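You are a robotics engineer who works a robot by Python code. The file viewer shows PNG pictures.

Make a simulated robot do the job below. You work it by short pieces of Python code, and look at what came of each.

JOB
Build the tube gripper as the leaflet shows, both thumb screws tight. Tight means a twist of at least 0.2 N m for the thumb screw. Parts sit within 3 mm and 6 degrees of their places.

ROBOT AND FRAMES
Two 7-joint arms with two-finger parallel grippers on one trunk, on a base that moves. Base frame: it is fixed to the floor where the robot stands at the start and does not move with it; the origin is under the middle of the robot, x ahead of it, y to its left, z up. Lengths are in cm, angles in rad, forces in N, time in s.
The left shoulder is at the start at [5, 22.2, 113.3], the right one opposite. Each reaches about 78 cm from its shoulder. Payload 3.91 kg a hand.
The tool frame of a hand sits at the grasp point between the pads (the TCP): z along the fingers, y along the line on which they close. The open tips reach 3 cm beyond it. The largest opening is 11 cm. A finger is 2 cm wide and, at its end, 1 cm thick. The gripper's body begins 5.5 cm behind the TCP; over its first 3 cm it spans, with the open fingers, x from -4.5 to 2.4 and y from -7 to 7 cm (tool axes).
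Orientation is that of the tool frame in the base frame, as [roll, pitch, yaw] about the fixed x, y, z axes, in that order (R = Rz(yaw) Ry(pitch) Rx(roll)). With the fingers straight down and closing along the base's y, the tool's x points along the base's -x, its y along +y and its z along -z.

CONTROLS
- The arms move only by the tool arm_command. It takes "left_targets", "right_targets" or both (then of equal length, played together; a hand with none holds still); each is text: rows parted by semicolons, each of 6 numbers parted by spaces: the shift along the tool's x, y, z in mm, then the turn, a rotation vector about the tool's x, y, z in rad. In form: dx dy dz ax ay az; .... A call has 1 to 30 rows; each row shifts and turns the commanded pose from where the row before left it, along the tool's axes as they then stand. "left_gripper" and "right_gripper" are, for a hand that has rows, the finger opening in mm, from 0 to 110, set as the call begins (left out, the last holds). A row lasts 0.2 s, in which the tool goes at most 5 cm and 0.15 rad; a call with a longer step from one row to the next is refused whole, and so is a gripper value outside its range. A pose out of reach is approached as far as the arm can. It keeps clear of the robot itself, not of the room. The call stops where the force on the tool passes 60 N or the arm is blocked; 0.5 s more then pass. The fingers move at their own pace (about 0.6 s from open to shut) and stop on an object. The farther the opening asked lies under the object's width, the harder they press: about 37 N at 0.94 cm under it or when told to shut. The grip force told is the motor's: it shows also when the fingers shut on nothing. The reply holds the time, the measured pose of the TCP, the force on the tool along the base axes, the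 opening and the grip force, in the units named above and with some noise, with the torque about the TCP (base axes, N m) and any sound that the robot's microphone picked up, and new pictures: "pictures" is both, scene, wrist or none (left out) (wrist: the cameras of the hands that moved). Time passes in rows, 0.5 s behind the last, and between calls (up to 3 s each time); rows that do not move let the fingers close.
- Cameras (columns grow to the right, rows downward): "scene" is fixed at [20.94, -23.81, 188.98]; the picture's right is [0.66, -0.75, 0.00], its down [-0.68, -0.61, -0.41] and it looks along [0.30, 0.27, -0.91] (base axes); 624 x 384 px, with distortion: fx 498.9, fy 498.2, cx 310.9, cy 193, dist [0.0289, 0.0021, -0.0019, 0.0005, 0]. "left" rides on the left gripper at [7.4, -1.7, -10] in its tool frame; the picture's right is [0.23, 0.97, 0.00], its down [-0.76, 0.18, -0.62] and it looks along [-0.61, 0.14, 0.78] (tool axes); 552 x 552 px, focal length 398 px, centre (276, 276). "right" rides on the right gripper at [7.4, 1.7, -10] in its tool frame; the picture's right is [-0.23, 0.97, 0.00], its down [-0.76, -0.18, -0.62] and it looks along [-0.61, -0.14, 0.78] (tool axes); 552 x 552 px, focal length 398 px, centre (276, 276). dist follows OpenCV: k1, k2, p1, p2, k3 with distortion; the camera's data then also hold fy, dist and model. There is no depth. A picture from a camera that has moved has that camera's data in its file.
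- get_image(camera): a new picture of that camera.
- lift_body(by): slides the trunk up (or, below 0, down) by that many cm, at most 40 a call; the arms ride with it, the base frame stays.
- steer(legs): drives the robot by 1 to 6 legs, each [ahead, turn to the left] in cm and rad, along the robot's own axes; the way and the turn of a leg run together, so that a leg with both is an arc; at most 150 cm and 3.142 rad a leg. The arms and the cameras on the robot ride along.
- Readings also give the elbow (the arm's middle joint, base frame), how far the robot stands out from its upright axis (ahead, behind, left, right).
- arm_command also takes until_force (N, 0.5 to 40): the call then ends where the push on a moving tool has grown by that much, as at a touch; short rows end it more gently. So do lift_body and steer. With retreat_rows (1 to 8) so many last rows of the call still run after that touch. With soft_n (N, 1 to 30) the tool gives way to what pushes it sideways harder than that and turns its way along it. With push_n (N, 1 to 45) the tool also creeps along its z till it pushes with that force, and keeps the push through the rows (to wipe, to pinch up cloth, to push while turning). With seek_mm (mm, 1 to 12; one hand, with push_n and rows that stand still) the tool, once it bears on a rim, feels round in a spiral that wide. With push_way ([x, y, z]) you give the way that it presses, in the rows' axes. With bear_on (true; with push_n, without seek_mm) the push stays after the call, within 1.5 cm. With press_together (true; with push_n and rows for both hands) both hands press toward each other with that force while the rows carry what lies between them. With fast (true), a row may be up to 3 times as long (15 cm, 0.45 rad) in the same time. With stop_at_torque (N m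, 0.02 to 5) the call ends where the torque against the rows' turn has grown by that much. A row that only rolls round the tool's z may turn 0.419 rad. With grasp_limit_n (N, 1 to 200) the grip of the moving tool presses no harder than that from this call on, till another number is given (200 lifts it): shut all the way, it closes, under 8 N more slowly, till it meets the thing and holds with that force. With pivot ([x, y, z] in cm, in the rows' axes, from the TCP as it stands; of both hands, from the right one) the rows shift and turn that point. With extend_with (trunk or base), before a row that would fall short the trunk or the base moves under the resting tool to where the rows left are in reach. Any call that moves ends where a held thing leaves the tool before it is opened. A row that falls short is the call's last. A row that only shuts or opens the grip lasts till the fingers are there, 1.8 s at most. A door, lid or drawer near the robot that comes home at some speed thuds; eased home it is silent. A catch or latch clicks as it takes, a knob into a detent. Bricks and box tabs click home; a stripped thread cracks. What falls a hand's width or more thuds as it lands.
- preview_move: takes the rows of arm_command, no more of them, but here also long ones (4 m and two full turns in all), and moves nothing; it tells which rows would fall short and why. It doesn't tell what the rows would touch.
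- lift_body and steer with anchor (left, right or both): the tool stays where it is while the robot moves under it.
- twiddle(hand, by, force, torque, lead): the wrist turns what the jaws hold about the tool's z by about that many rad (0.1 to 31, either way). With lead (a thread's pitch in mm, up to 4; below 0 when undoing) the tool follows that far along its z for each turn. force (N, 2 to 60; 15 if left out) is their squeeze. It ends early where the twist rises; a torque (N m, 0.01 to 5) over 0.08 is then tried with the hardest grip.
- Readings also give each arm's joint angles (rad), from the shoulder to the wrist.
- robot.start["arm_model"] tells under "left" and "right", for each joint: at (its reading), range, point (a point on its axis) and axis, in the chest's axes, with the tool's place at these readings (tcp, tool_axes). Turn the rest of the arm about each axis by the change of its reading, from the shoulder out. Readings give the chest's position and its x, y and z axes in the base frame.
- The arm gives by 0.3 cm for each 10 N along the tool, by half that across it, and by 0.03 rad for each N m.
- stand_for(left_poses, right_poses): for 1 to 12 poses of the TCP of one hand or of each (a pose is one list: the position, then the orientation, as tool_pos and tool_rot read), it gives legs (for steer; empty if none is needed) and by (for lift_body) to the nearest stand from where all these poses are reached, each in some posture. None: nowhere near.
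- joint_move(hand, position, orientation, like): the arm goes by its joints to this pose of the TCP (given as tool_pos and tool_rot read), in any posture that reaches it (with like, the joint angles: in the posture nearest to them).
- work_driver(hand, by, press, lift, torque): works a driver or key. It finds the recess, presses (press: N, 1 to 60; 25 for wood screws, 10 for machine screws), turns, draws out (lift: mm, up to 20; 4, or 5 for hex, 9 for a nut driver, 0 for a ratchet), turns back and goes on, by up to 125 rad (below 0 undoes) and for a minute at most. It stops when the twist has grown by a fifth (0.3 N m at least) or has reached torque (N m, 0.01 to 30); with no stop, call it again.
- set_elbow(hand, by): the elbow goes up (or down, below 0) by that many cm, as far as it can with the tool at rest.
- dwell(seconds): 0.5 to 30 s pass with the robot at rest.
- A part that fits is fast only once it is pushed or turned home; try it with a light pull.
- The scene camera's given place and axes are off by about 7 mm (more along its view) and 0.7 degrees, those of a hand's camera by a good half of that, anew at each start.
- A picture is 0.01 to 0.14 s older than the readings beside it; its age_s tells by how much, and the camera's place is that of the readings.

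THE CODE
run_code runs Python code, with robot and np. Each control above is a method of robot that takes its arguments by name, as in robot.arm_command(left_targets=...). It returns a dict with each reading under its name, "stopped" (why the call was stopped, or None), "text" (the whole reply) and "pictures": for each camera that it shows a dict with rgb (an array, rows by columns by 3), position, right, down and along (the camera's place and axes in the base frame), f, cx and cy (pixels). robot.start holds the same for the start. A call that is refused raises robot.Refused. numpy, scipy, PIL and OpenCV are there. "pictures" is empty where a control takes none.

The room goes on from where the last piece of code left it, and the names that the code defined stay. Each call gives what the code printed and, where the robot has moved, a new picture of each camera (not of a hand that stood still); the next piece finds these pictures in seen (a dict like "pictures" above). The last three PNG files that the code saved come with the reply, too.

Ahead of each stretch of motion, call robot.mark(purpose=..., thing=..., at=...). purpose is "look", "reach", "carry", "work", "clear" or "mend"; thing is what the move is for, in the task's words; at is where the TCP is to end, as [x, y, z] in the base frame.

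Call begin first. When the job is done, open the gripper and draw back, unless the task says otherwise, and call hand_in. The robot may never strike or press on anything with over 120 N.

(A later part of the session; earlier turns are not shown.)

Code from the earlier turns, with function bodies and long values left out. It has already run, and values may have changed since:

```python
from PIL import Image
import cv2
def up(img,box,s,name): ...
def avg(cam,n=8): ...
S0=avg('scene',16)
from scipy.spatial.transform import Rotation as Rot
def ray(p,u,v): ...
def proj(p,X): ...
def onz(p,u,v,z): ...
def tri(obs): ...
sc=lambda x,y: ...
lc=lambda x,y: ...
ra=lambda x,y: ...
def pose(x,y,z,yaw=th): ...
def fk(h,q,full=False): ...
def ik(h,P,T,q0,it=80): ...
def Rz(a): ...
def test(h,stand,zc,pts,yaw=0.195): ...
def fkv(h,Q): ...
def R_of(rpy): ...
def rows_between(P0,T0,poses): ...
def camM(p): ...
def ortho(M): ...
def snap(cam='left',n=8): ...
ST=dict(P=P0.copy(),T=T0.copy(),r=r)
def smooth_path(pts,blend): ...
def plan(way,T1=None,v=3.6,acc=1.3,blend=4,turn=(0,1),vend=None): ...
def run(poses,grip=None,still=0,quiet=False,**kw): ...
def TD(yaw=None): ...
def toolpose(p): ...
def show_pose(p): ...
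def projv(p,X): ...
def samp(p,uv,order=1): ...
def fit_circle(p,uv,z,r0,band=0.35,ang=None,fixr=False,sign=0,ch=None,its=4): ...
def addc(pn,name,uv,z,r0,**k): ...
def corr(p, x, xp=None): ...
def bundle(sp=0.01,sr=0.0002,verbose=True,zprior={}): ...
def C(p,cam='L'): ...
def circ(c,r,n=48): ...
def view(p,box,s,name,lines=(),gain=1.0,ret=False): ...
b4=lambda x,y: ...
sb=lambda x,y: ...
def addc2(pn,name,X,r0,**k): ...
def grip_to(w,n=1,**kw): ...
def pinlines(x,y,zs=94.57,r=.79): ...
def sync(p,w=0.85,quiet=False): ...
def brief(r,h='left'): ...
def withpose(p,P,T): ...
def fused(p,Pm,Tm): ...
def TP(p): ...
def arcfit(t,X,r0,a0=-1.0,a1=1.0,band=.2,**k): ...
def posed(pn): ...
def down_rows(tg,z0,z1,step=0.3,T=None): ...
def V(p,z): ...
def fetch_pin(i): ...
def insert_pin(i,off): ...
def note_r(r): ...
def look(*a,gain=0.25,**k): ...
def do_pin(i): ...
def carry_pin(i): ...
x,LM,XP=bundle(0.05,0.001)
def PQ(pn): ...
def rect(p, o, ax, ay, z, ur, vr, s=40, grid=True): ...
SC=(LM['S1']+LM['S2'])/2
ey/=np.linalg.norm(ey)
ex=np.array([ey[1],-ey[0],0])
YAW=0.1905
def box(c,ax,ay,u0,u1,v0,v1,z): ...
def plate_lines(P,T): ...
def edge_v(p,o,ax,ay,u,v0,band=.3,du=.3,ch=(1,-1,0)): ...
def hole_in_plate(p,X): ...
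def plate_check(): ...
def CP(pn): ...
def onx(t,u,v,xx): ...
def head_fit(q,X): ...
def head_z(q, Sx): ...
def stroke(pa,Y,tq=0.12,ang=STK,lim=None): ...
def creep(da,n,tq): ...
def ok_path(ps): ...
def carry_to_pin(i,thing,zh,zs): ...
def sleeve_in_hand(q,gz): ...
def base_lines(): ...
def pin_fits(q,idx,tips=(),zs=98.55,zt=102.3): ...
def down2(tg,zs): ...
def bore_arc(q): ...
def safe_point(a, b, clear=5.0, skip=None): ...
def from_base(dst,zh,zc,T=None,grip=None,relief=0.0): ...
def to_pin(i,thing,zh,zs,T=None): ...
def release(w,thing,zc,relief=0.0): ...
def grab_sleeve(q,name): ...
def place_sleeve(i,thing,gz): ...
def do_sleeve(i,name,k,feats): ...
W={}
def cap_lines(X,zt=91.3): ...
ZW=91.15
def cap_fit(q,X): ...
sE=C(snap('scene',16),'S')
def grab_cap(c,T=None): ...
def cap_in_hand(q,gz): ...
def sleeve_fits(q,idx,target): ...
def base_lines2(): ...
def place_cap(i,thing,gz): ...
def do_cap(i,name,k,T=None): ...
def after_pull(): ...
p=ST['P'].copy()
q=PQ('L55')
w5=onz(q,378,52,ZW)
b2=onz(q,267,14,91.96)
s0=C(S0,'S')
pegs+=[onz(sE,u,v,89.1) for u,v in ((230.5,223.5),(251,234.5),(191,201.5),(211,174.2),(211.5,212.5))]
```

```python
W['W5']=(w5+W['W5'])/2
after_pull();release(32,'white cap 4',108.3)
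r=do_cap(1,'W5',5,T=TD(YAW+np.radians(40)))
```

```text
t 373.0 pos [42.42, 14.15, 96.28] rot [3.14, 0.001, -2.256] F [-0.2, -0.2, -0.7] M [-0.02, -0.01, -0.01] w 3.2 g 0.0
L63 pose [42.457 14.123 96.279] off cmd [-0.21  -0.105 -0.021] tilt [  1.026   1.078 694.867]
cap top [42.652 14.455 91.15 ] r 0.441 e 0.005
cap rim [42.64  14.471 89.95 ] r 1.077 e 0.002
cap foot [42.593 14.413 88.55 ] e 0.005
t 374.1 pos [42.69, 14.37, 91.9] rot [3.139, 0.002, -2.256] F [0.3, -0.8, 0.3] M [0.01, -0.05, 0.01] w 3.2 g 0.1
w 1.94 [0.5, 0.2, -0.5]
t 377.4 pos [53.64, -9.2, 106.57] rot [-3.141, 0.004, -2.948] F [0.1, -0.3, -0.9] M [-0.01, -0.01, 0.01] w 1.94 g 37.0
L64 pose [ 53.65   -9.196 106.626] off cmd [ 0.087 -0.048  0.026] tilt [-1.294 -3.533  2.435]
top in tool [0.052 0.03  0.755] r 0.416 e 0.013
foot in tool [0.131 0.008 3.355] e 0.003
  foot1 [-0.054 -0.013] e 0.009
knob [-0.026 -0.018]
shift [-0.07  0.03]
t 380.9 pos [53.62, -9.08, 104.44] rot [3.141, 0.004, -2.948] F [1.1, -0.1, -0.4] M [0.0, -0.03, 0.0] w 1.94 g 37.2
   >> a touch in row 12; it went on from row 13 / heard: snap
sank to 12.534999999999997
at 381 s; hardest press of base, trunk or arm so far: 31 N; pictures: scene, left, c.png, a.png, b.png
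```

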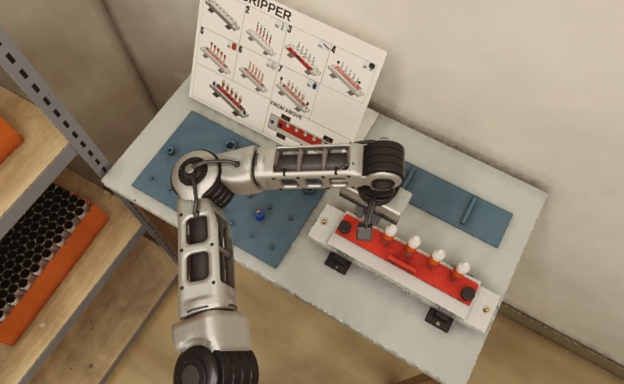

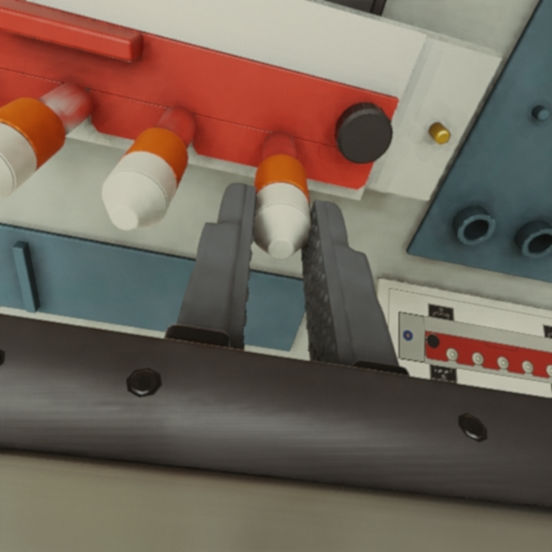

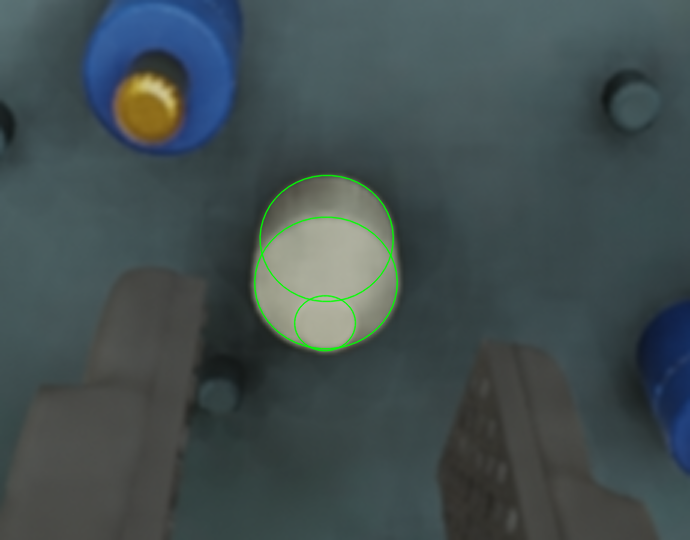

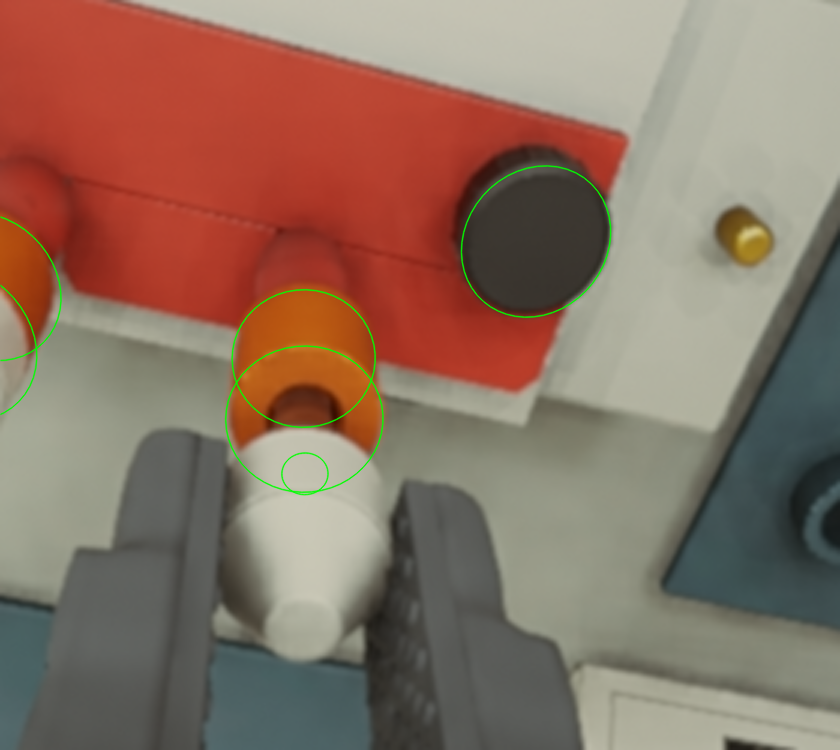

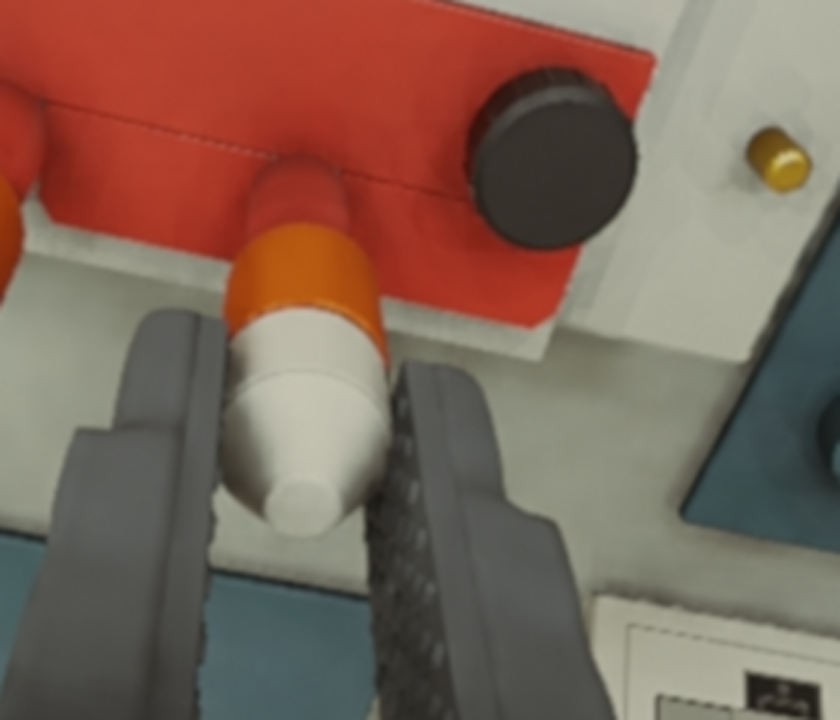

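```python
ST['P']=ST['Pm']+[0,0,.05];p=ST['P'].copy()
r=run([(p+[0,0,.17],ST['T'])],still=3)
YEL=[1,1,-2.]
def brass_fit(q,X,r0=.3):
    u,c,rr,e=fit_circle(q,projv(q,X)[0],X[2],r0,band=.15,sign=-1,ch=[.6,1,0]);return u,c,rr,e
N1=tri([(PQ('L20'),487,191),(PQ('L42'),240.5,75.5),(PQ('L43'),54,127.5),(PQ('L4'),462.5,167),(PQ('L40'),380,180)]);print(N1)
N2=tri([(PQ('L7'),90.5,84),(PQ('L8'),62,93),(PQ('L32'),382,221),(PQ('L34'),379.5,225),(PQ('L35'),382,228)]);print(N2)
for n,X in (('N1',N1[0]),('N2',N2[0])): print(n,(X-SC)@ex,(X-SC)@ey)
def nl(X): return [circ(X,.28),circ(X-[0,0,.1],.38),circ(V(X,92.6),.38)]
ims=[]
for pn,X in (('L20',N1[0]),('L42',N1[0]),('L43',N1[0]),('L8',N2[0]),('L34',N2[0])):
    p_=PQ(pn);u=projv(p_,X-[0,0,.5])[0];ims.append(cv2.resize(view(p_,(u[0]-26,u[1]-26,u[0]+26,u[1]+26),5,'',nl(X),ret=True),(260,260)))
Image.fromarray(np.hstack(ims)).save('a.png')
B2=tri([(PQ('L43'),486.5,70.5),(PQ('L55'),267,14),(PQ('L63'),220,126)]);print(B2)
def bl(X): return [circ(X,.3),circ(V(X,91.1),.92),circ(V(X,88.53),.92),circ(V(X,89.9),.92)]
Image.fromarray(np.hstack([view(PQ('L43'),(415,10,525,110),6,'',bl(B2[0]),gain=1.5,ret=True),view(PQ('L63'),(175,55,285,155),6,'',bl(B2[0]),gain=1.5,ret=True)])).save('b.png')
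```

```text
t 381.7 pos [53.67, -9.06, 104.45] rot [-3.14, -0.002, -2.949] F [0.4, -0.6, -7.2] M [-0.02, 0.01, 0.01] w 1.94 g 37.5
   >> left_mean force: [-0.11, -0.84, -7.35]
(array([50.027, -1.61 , 93.724]), [0.08, 0.08, 0.05, 0.06, 0.04])
(array([ 56.744, -36.487,  93.863]), [0.04, 0.03, 0.08, 0.06, 0.13])
N1 -0.24395752694594275 17.762858675762242
N2 -0.2523978302942755 -17.754951290701047
(array([43.066, 10.583, 92.059]), [0.03, 0.06, 0.08])
at 382 s; hardest press of base, trunk or arm so far: 31 N; pictures: scene, a.png, b.png
```

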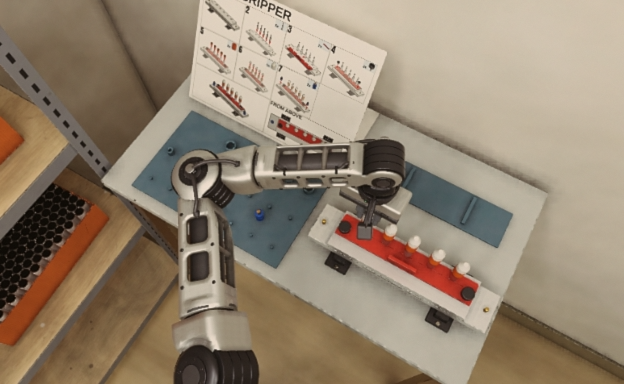

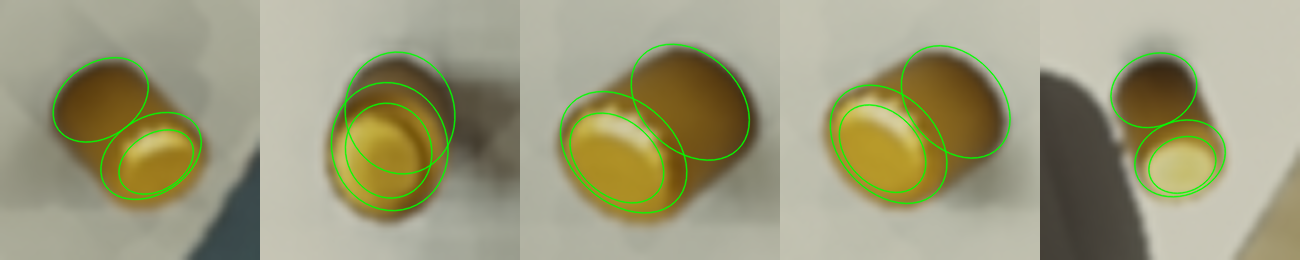

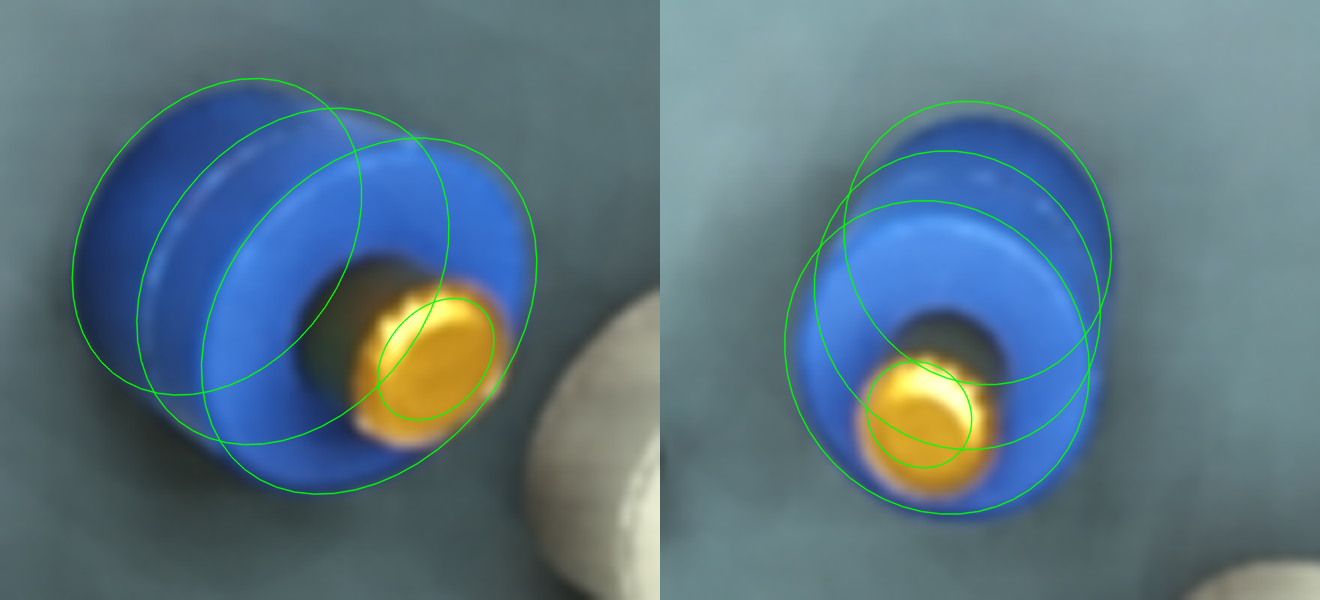

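```python
NN={'N1':V(SC-0.25*ex+17.76*ey,93.8),'N2':V(SC-0.25*ex-17.76*ey,93.8)}
def nip_base(q,N,z=92.6):
    X=V(N,z);d=q['position']-X;a0=np.arctan2(d[1],d[0])
    u,c,rr,e=fit_circle(q,projv(q,X)[0],z,.37,band=.22,sign=1,ch=[0,.3,1],ang=a0+np.linspace(-1.3,1.3,30),fixr=True)
    dd=V(d,0)/np.linalg.norm(d[:2]);return c,e,(c-X)@dd,np.linalg.norm(d[:2])/d[2]
for pn,n in (('L4','N1'),('L19','N1'),('L20','N1'),('L43','N1'),('L40','N1'),('L42','N1'),('L54','N1'),('L7','N2'),('L8','N2'),('L32','N2'),('L34','N2'),('L44','N2'),('L45','N2')):
    c,e,along,sl=nip_base(PQ(pn),NN[n]);print(pn,(c-NN[n])[:2],'e %.3f toward camera %.3f slope %.2f'%(e,along,sl))
YB=YAW-np.radians(60);TB=TD(YB)
BB={'B2':V(B2[0],92.05),'B1':np.array([38.11,18.6,92.05])}
release(31,'white cap 5',108.3)
X=BB['B2']
robot.mark(purpose='reach',thing='blue fitting 1',at=V(X,92.45).tolist())
from_base(X,96.8,107.8,T=TB)
def blue_fit(q,X):
    d=q['position']-X;a0=np.arctan2(d[1],d[0])
    u,c,rr,e=fit_circle(q,projv(q,V(X,92.0))[0],92.0,.41,band=.25,sign=-1,ch=[1,.5,-1.5],ang=a0+np.pi+np.linspace(-1.7,1.7,36),fixr=True);print('stub',c,'e %.3f'%e)
    u,c2,rr2,e2=fit_circle(q,projv(q,V(c,91.05))[0],91.05,.9,band=.2,sign=-1,ch=[-1,0,1],ang=a0+np.r_[np.linspace(1.3,2.4,14),np.linspace(-2.4,-1.3,14)]);print('rim',c2,'r %.3f e %.3f'%(rr2,e2))
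    u,c3,rr3,e3=fit_circle(q,projv(q,V(c,88.6))[0],88.6,.9,band=.2,sign=-1,ch=[0,-1,1],ang=a0+np.linspace(-1.1,1.1,30),fixr=True);print('foot',c3,'e %.3f'%e3)
    return c,c2,c3
q=look([]);cs=blue_fit(q,X)
view(q,(190,110,370,270),5,'a.png',[circ(cs[0],.41),circ(cs[1],.9),circ(cs[2],.9)],gain=1.4)
```

```text
L4 [0.029 0.04 ] e 0.003 toward camera -0.047 slope 0.61
L19 [0.029 0.025] e 0.002 toward camera -0.032 slope 0.61
L20 [0.03  0.005] e 0.002 toward camera -0.013 slope 0.72
L43 [-0.002  0.067] e 0.004 toward camera 0.040 slope 0.60
L40 [0.035 0.017] e 0.002 toward camera -0.036 slope 0.51
L42 [-0.015 -0.019] e 0.005 toward camera -0.023 slope 0.21
L54 [-0.048  0.015] e 0.002 toward camera -0.001 slope 0.47
L7 [ 0.042 -0.029] e 0.003 toward camera -0.051 slope 0.46
L8 [ 0.041 -0.018] e 0.002 toward camera -0.043 slope 0.52
L32 [0.023 0.036] e 0.002 toward camera 0.042 slope 0.63
L34 [-0.037 -0.04 ] e 0.002 toward camera -0.054 slope 0.63
L44 [0.077 0.036] e 0.002 toward camera -0.035 slope 0.34
L45 [ 0.108 -0.013] e 0.005 toward camera -0.090 slope 0.42
t 385.8 pos [42.99, 10.53, 96.88] rot [-3.136, -0.004, 2.289] F [0.4, 0.1, -0.2] M [-0.02, 0.03, 0.0] w 3.05 g 0.0
L65 pose [42.99  10.496 96.952] off cmd [-0.076 -0.086  0.152] tilt [   -3.012     6.237 -1043.086]
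stub [43.025 10.501 92.   ] e 0.008
rim [43.022 10.482 91.05 ] r 0.899 e 0.003
foot [43.008 10.487 88.6  ] e 0.007
at 386 s; hardest press of base, trunk or arm so far: 31 N; pictures: scene, left, a.png
```

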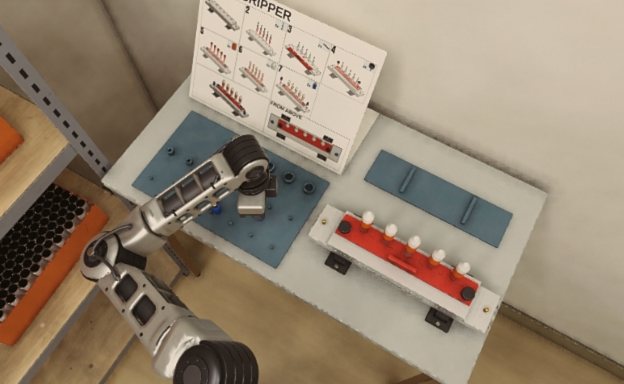

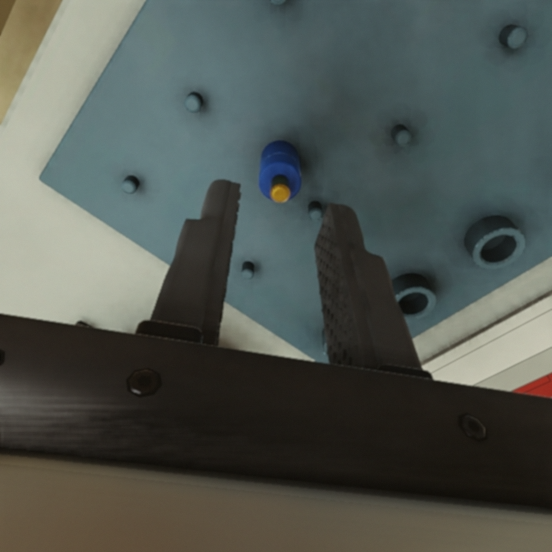

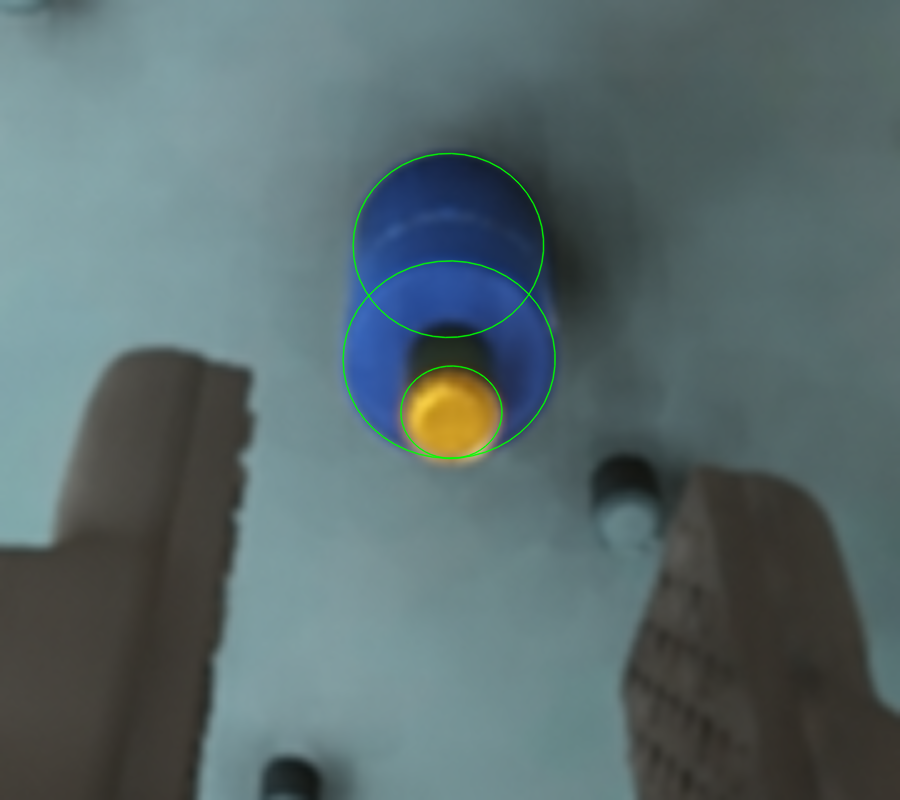

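```python
def grab_blue(c):
    run(plan([V(c,94.8),V(c,92.45)],TB,v=2.2))
    r=grip_to(0,quiet=True);print('w',r['left_grip_width'],r['left_contact_force']);assert 1.4<r['left_grip_width']<2.0
    return (r['left_tool_pos'][2]+ST['P'][2])/2
def blue_in_hand(q,gz):
    t=TP(q);z=gz-92.0
    u,c,rr,e=fit_circle(t,projv(t,[0,0,z])[0],z,.41,band=.25,sign=-1,ch=[1,.5,-1.5],ang=np.pi-.22+np.linspace(-1.7,1.7,36),fixr=True);print('stub in tool',c,'e %.3f'%e)
    z3=gz-88.6;u,c3,rr,e3=fit_circle(t,projv(t,[0,0,z3])[0],z3,.9,band=.25,sign=-1,ch=[-1,-.5,1],ang=np.linspace(-.8,.8,30)-.22,fixr=True);print('foot in tool',c3,'e %.3f'%e3)
    return c,c3
gz=grab_blue((cs[0]+cs[1]+cs[2])/3)
N=NN['N2'];p=ST['P'].copy()
robot.mark(purpose='carry',thing='blue fitting 1',at=V(N,96.55).tolist())
run(ok_path(plan([V(p,102.5),V(SC-4.8*ex-14*ey,102.5),V(N,101.5),V(N,98.7)],TB,blend=[6,3,1.5],v=4)))
qB=look([]);c,c3=blue_in_hand(qB,gz);nb=nip_base(qB,N);print(nb,nb[0]-N)
view(qB,(200,110,360,290),5,'a.png',[circ(nb[0],.37),circ(V(nb[0],93.8),.3)],gain=1.2)
view(TP(qB),(230,150,330,290),6,'b.png',[circ(c,.41),circ(c3,.9)],gain=1.3)
print(ST['r']['left_elbow'],ST['r']['left_joint angles'])
```

```text
t 387.0 pos [43.2, 10.65, 92.31] rot [3.142, -0.001, 2.284] F [-0.1, 0.7, -0.3] M [0.0, 0.01, 0.02] w 3.05 g 0.1
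w 1.66 [-0.3, 0.2, 0.2]
t 391.6 pos [56.8, -36.48, 98.68] rot [3.142, -0.001, 2.284] F [-0.1, 0.6, 0.0] M [-0.02, -0.01, -0.02] w 1.66 g 37.3
L66 pose [ 56.882 -36.547  98.653] off cmd [ 0.135 -0.055 -0.047] tilt [   -0.238     0.883 -1048.011]
stub in tool [-0.055  0.033  0.375] e 0.034
foot in tool [-0.015  0.023  3.775] e 0.006
(array([ 56.758, -36.595,  92.6  ]), np.float64(0.0015250451934969082), np.float64(-0.06944164265403995), np.float64(0.45820050821263325)) [ 0.011 -0.104 -1.2  ]
[44.36, -11.64, 125.61] [-1.148, 2.498, 0.881, 1.333, 2.014, -1.264, 0.312]
at 392 s; hardest press of base, trunk or arm so far: 31 N; pictures: scene, left, a.png, b.png
```

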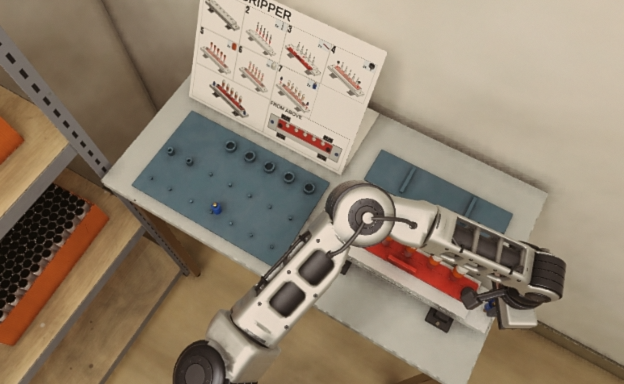

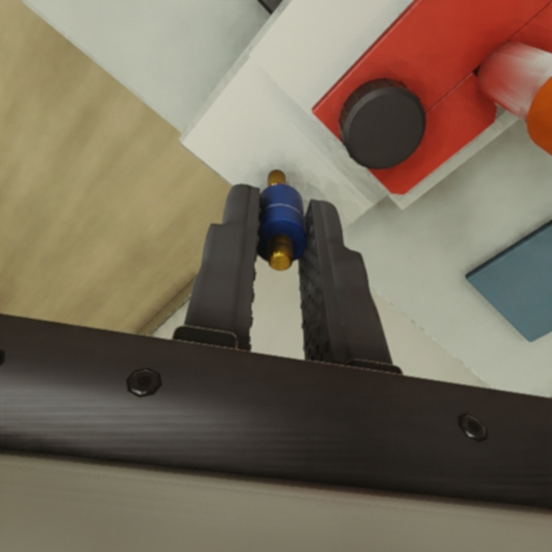

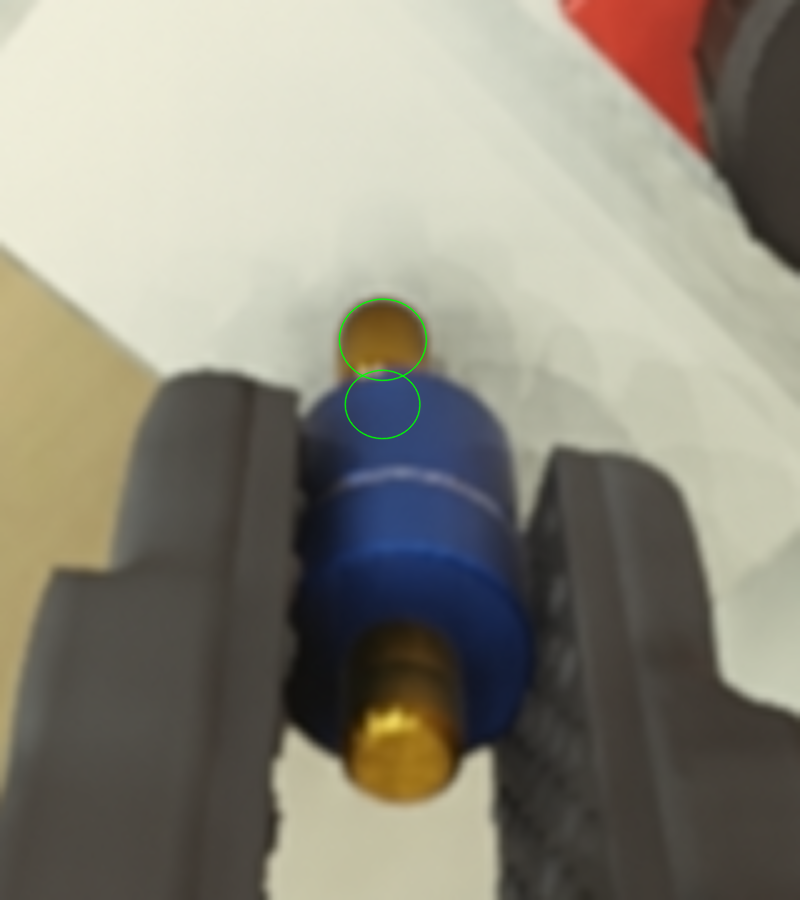

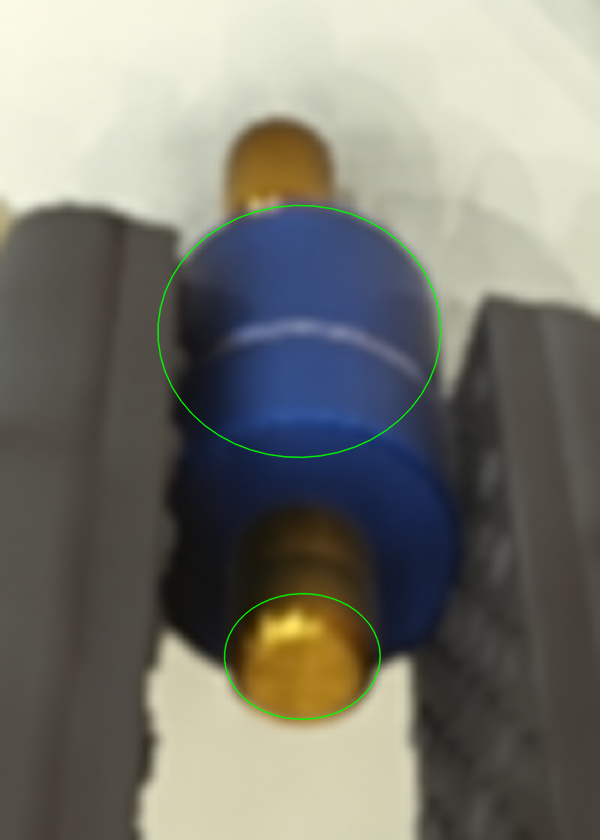

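```python
def push_blue(q,N,gz):
    c,c3=blue_in_hand(q,gz);nb=nip_base(q,N);assert nb[1]<.01 and np.linalg.norm(nb[0][:2]-N[:2])<.3
    d=V(q['position']-N,0);d/=np.linalg.norm(d)
    off=np.array([c3[0]-0.015,c3[1],0]);assert np.abs(off).max()<.25
    tg=nb[0]+0.03*d-TB@off;print('shift',(tg-ST['P'])[:2])
    zs=list(np.array([98.4,98.1,97.85,97.6,97.35,97.1,96.85,96.6,96.35,96.1,95.85,95.65])+gz-92.38)
    ps=ok_path([(V(tg,z),TB) for z in zs+[zs[-1]+.15,zs[-1]+.3]])
    r=run(ps,until_force=8,retreat_rows=2);after_pull()
    print('sank to',r['left_tool_pos'][2]-gz)
    view(C(snap('left',6)),(180,100,400,300),4,'a.png',gain=1.2)
    return r
r=push_blue(qB,N,gz)
```

```text
stub in tool [-0.055  0.033  0.375] e 0.034
foot in tool [-0.015  0.023  3.775] e 0.006
shift [-0.186 -0.023]
t 395.2 pos [56.93, -36.57, 96.29] rot [3.139, 0.003, 2.284] F [2.9, -1.9, -4.7] M [-0.1, -0.09, 0.03] w 1.66 g 37.2
   >> a touch in row 12; it went on from row 13 / heard: snap
sank to 3.9150000000000063
at 395 s; hardest press of base, trunk or arm so far: 31 N; pictures: scene, left, a.png
```

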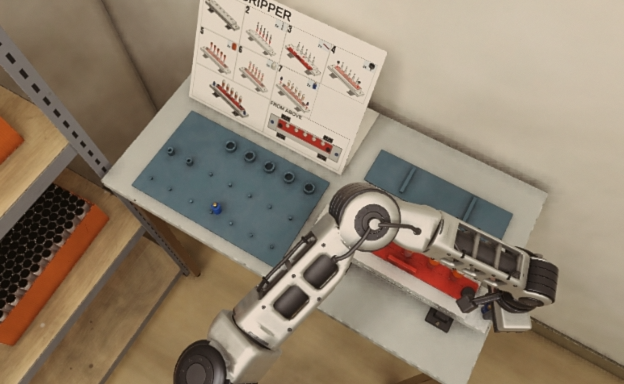

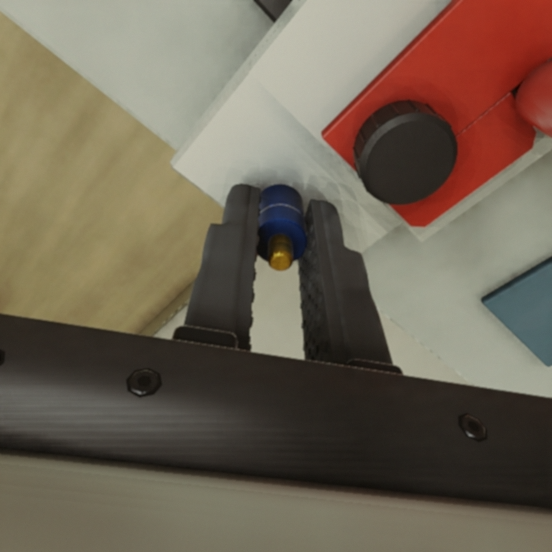

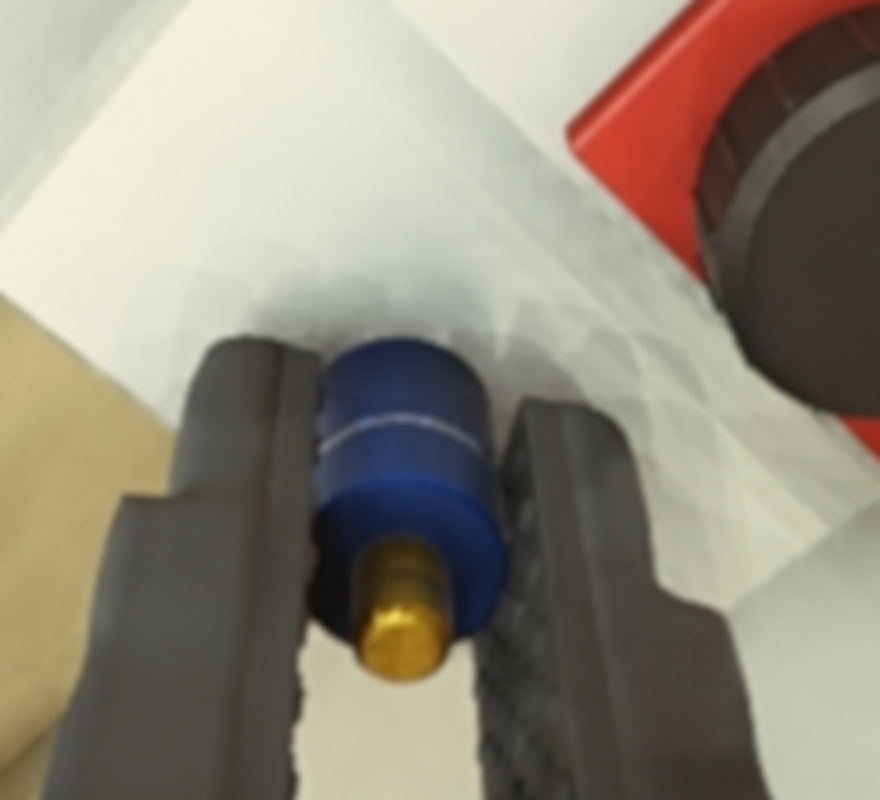

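```python
ST['P']=ST['Pm']+[-.04,.03,.18]
release(30,'blue fitting 1',102)
p=ST['P'].copy();X=BB['B1']
robot.mark(purpose='reach',thing='blue fitting 2',at=V(X,92.45).tolist())
run(ok_path(plan([V(p,102),V(SC-5.5*ex-13*ey,102.5),V(X,101),V(X,96.8)],TB,blend=[1.8,3,3],v=4)))
q=look([]);cs=blue_fit(q,X)
view(q,(190,110,370,270),4,'c.png',[circ(cs[0],.41),circ(cs[1],.9),circ(cs[2],.9)],gain=1.4)
assert np.linalg.norm(cs[1][:2]-X[:2])<.35 and np.linalg.norm(cs[0][:2]-cs[1][:2])<.1
gz=grab_blue((cs[0]+cs[1])/2)
N=NN['N1'];p=ST['P'].copy()
robot.mark(purpose='carry',thing='blue fitting 2',at=V(N,96.4).tolist())
run(ok_path(plan([V(p,100.3),V(N,100.6),V(N,98.7)],TB,blend=[5,1.6],v=4)))
qB=look([]);c,c3=blue_in_hand(qB,gz);nb=nip_base(qB,N);print(nb,nb[0]-N)
view(qB,(200,110,360,290),5,'a.png',[circ(nb[0],.37),circ(V(nb[0],93.8),.3)],gain=1.2)
view(TP(qB),(230,150,330,290),5,'b.png',[circ(c,.41),circ(c3,.9)],gain=1.3)
```

```text
Traceback (most recent call last):
  File "code92", line 6, in <module>
    run(ok_path(plan([V(p,102),V(SC-5.5*ex-13*ey,102.5),V(X,101),V(X,96.8)],TB,blend=[1.8,3,3],v=4)))
        ~~~~~~~^^^^^^^^^^^^^^^^^^^^^^^^^^^^^^^^^^^^^^^^^^^^^^^^^^^^^^^^^^^^^^^^^^^^^^^^^^^^^^^^^^^^^
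  File "code68", line 4, in ok_path
    assert 'every row' in tx,tx
           ^^^^^^^^^^^^^^^^^
AssertionError: left hand would fall short: row 17 (row 17: joint 1, 6 at its end (1 is at the shoulder); short by 2.0 cm and 0.0 rad; another posture of the arm reaches the last pose; with extend_with the robot looks for a place from which the rows are in reach)
at 396 s; hardest press of base, trunk or arm so far: 31 N; pictures: scene, left
```

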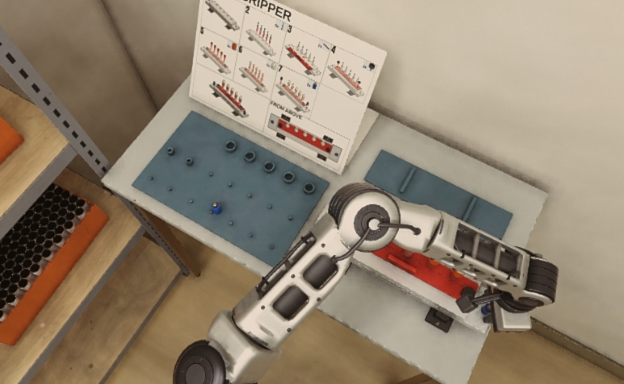

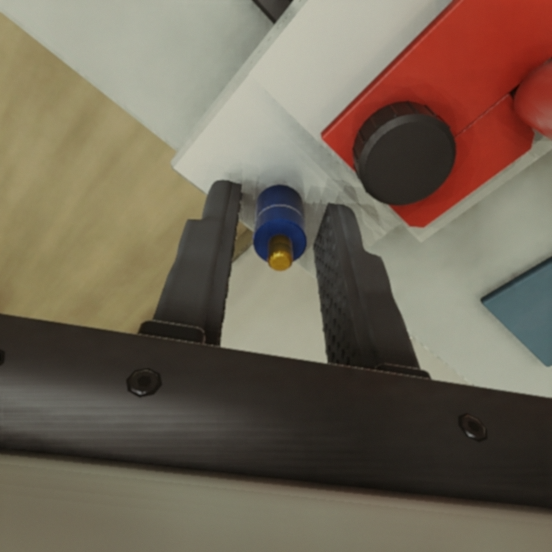

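```python
p=ST['P'].copy();X=BB['B1'];N=NN['N1']
for name,way in dict(low=[V(p,102),V(SC-5.5*ex-13*ey,102),V(X,98.3),V(X,96.8)],low2=[V(p,102),V(SC-5.5*ex-13*ey,102),V(SC-5.5*ex+16*ey,101),V(X,96.8)],high=[V(p,105),V(SC-5.5*ex-13*ey,107),V(X,103),V(X,96.8)]).items():
    ps=plan(way,TB,blend=[1.8,3,3],v=4)
    more=[(V(X,92.45),TB),(V(X,96.5),TB),(V(X*.8+N*.2,99),TB),(V(X*.5+N*.5,100),TB),(V(N,100.4),TB),(V(N,96),TB)]
    print(name,len(ps),robot.preview_move(left_targets=rows_between(ST['P'],ST['T'],ps+more))['text'])
```

```text
low 20 every row is in reach
low2 20 every row is in reach
high 22 left hand would fall short: row 15, 16, 17, 18, 19 (row 15: joint 1, 6 at its end (1 is at the shoulder); short by 1.7 cm and 0.0 rad; another posture of the arm reaches the last pose; with extend_with the robot looks for a place from which the rows are in reach)
at 396 s; hardest press of base, trunk or arm so far: 31 N; pictures: scene
```

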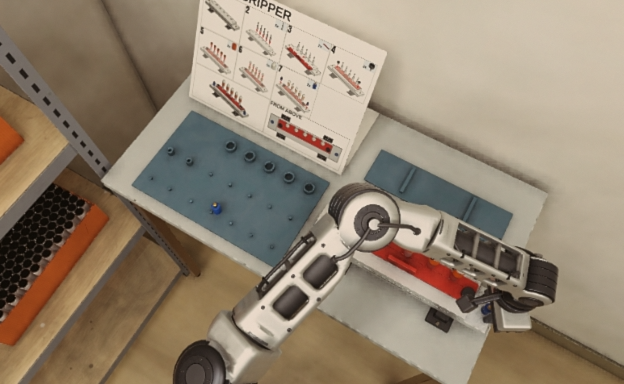

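```python
robot.mark(purpose='reach',thing='blue fitting 2',at=V(X,92.45).tolist())
run(ok_path(plan([V(p,102),V(SC-5.5*ex-13*ey,102),V(SC-5.5*ex+16*ey,101),V(X,96.8)],TB,blend=[1.8,3,3],v=4)))
print(ST['r']['left_elbow'],ST['r']['left_joint angles'])
q=look([]);cs=blue_fit(q,X)
view(q,(190,110,370,270),4,'c.png',[circ(cs[0],.41),circ(cs[1],.9),circ(cs[2],.9)],gain=1.4)
assert np.linalg.norm(cs[1][:2]-X[:2])<.35 and np.linalg.norm(cs[0][:2]-cs[1][:2])<.1
gz=grab_blue((cs[0]+cs[1])/2)
p=ST['P'].copy()
robot.mark(purpose='carry',thing='blue fitting 2',at=V(N,96.4).tolist())
run(ok_path(plan([V(p,97.5),V(p*.35+N*.65,100.3),V(N,100.5),V(N,98.7)],TB,blend=[3,3,1.6],v=4)))
qB=look([]);c,c3=blue_in_hand(qB,gz);nb=nip_base(qB,N);print(nb,nb[0]-N)
view(qB,(200,110,360,290),5,'a.png',[circ(nb[0],.37),circ(V(nb[0],93.8),.3)],gain=1.2)
view(TP(qB),(230,150,330,290),5,'b.png',[circ(c,.41),circ(c3,.9)],gain=1.3)
```

```text
t 400.7 pos [37.99, 18.55, 96.97] rot [3.141, 0.003, 2.284] F [-1.0, -0.5, 0.0] M [0.01, 0.04, 0.02] w 2.97 g 0.1
[11.12, 16.76, 105.47] [-1.086, 0.595, 1.566, 1.939, 1.279, -1.957, -0.855]
L67 pose [37.925 18.588 96.947] off cmd [-0.185 -0.012  0.147] tilt [   -0.119    -1.839 -1048.859]
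stub [38.173 18.51  92.   ] e 0.008
rim [38.17  18.495 91.05 ] r 0.898 e 0.003
foot [38.152 18.519 88.6  ] e 0.006
t 401.9 pos [38.07, 18.49, 92.27] rot [3.141, 0.002, 2.284] F [-0.7, 0.0, 0.0] M [0.0, 0.0, -0.01] w 2.97 g 0.0
w 1.68 [-0.1, -0.3, 0.0]
t 405.0 pos [50.05, -1.6, 98.64] rot [-3.14, 0.005, 2.287] F [-0.4, 0.5, -0.1] M [0.04, -0.02, 0.0] w 1.68 g 37.0
L68 pose [50.03  -1.617 98.666] off cmd [ 0.009 -0.003 -0.034] tilt [   -1.475    -3.069 -1046.192]
stub in tool [0.026 0.004 0.365] e 0.026
foot in tool [0.061 0.013 3.765] e 0.012
(array([49.969, -1.591, 92.6  ]), np.float64(0.001824165791138561), np.float64(0.05638618856083821), np.float64(0.4694378829179396)) [-0.053  0.023 -1.2  ]
at 405 s; hardest press of base, trunk or arm so far: 31 N; pictures: scene, left, c.png, a.png, b.png
```

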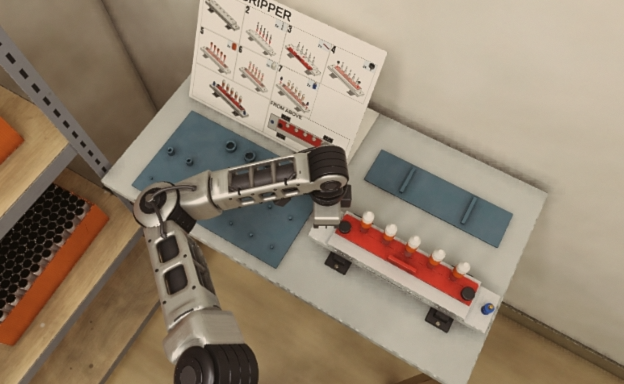

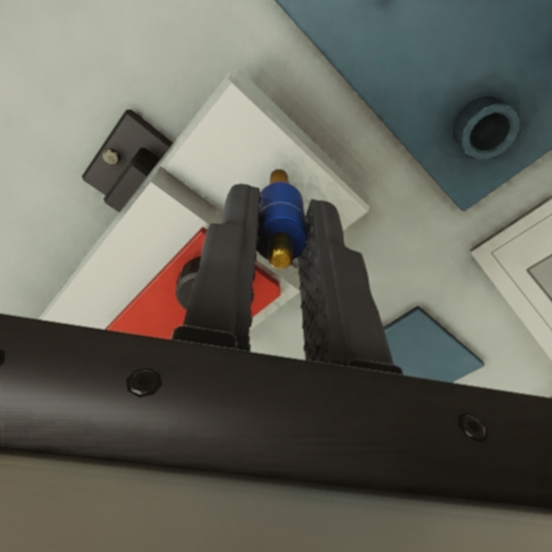

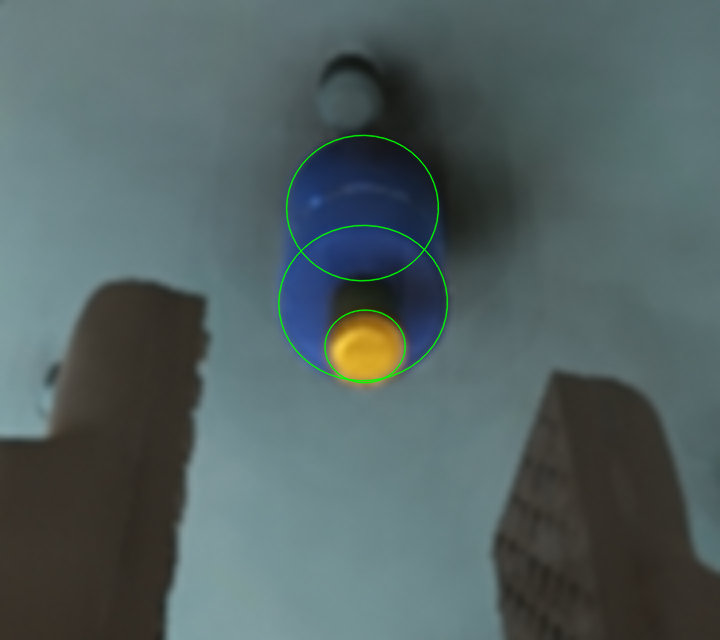

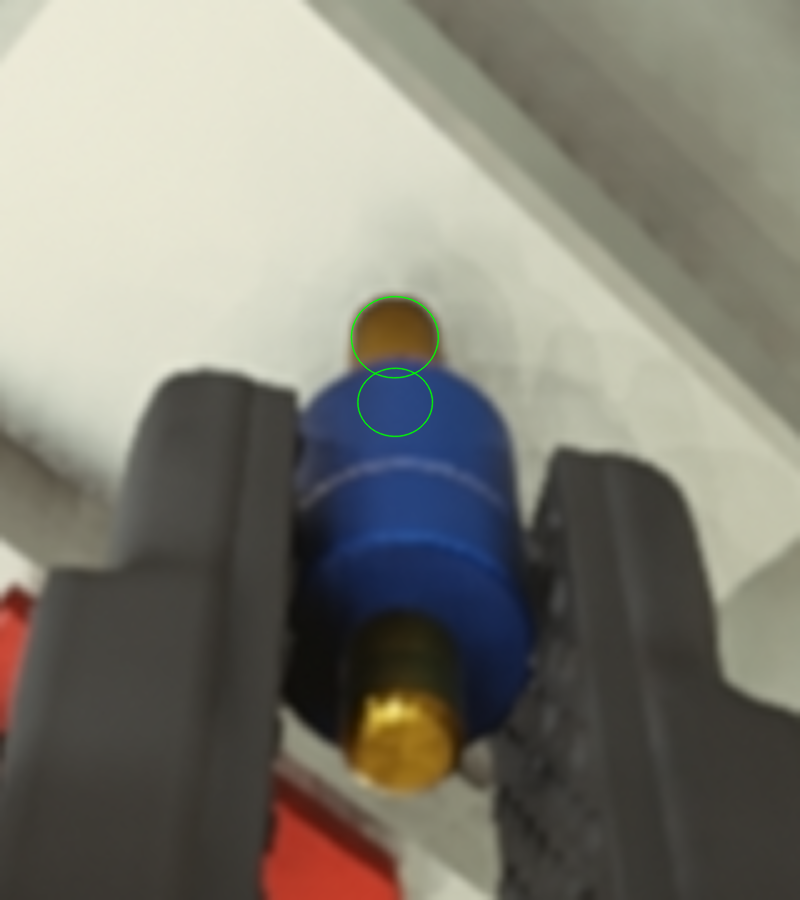

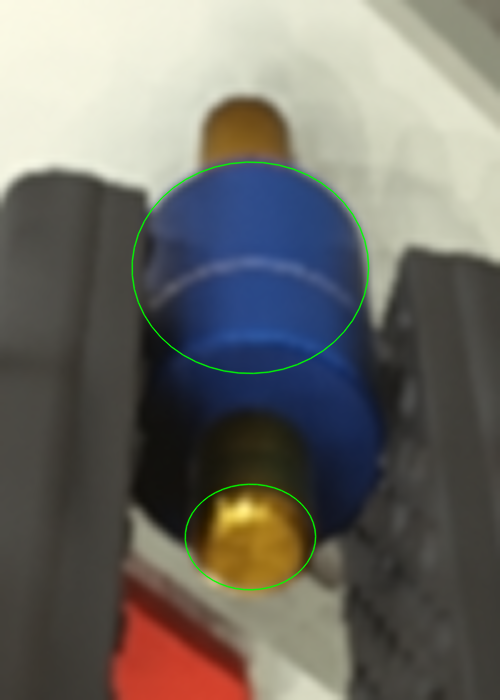

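```python
ST['P']=ST['P']+0.04*(TB@np.array([1.,0,0]))
r=push_blue(qB,N,gz)
```

```text
stub in tool [0.026 0.004 0.365] e 0.026
foot in tool [0.061 0.013 3.765] e 0.012
shift [-0.039 -0.03 ]
t 408.3 pos [50.03, -1.75, 96.42] rot [3.139, 0.004, 2.284] F [5.9, -0.4, -4.3] M [0.0, -0.08, 0.0] w 1.68 g 37.1
   >> a touch in row 12; it went on from row 13 / heard: snap
sank to 4.054999999999993
at 408 s; hardest press of base, trunk or arm so far: 31 N; pictures: scene, left, a.png
```

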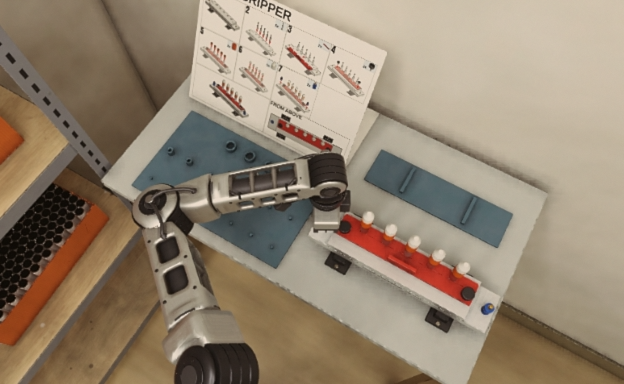

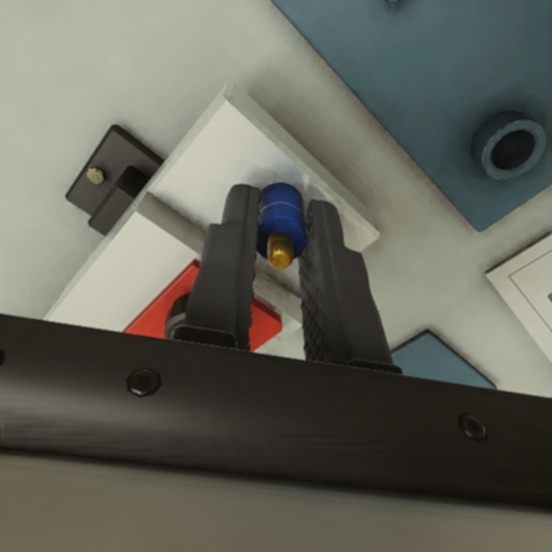

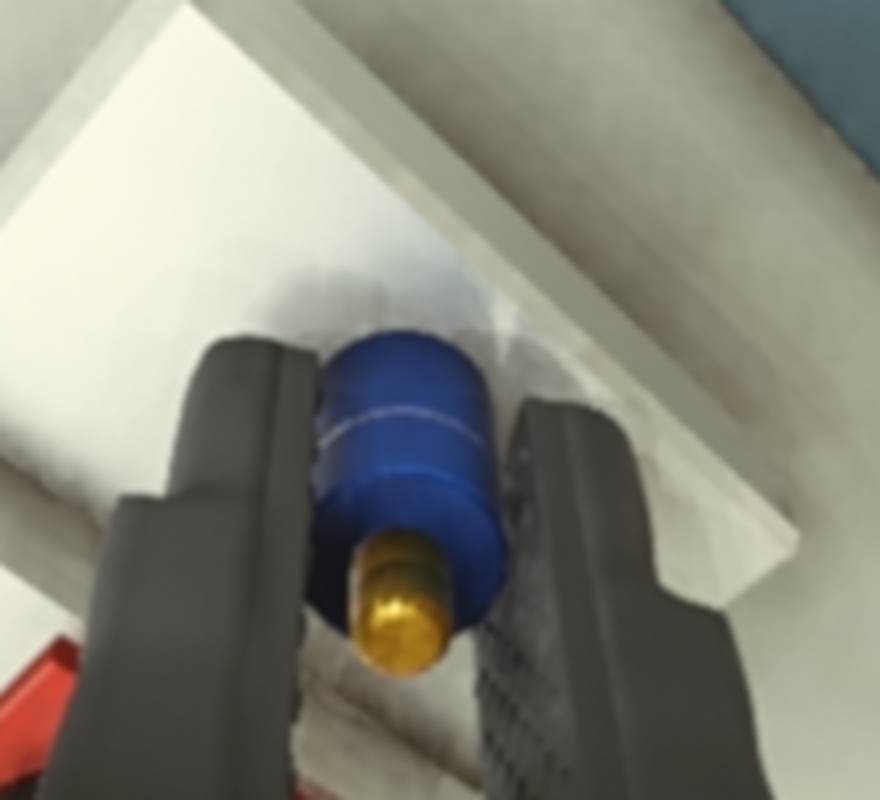

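```python
ST['P']=ST['Pm']+[-.08,0,.18]
release(30,'blue fitting 2',101)
p=ST['P'].copy()
run(ok_path(plan([V(p,100.8)],TB)),quiet=True)
f=-(TB@np.array([1.,0,0]));dst=V(LM['S1']-20*f,101)
Tt=TB@Rot.from_rotvec([0,-np.radians(40),0]).as_matrix();print(Tt[:,2],f)
assert Tt[:,2]@f>0.5
robot.mark(purpose='clear',thing='tube gripper',at=dst.tolist())
ps=plan([dst],Tt,v=3.2,turn=(.15,1))
print(robot.preview_move(left_targets=rows_between(ST['P'],ST['T'],ps))['text'])
run(ok_path(ps),grip=90)
qF=look([],n=16);print(ST['r']['left_elbow'])
u=projv(qF,V(LM['S1'],95.3))[0];print(u)
view(qF,(u[0]-110,u[1]-90,u[0]+90,u[1]+110),5,'a.png',gain=1.2)
view(qF,(u[0]-30,u[1]-25,u[0]+30,u[1]+25),16,'b.png',gain=1.8)
sF=C(snap('scene',16),'S');view(sF,(300,190,510,340),6,'c.png')
```

```text
[ 0.421 -0.486 -0.766] [ 0.655 -0.756 -0.   ]
every row is in reach
t 412.6 pos [38.04, 9.08, 101.02] rot [-3.14, 0.698, 2.287] F [-0.3, -0.5, 0.6] M [-0.01, 0.08, -0.01] w 8.97 g 0.2
L69 pose [ 38.014   9.063 101.094] off cmd [-0.014 -0.015  0.094] tilt [ -239.377  -688.03  -1001.948]
[7.54, 12.08, 98.82]
[246.702 248.192]
at 413 s; hardest press of base, trunk or arm so far: 31 N; pictures: scene, left, a.png, b.png, c.png
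```

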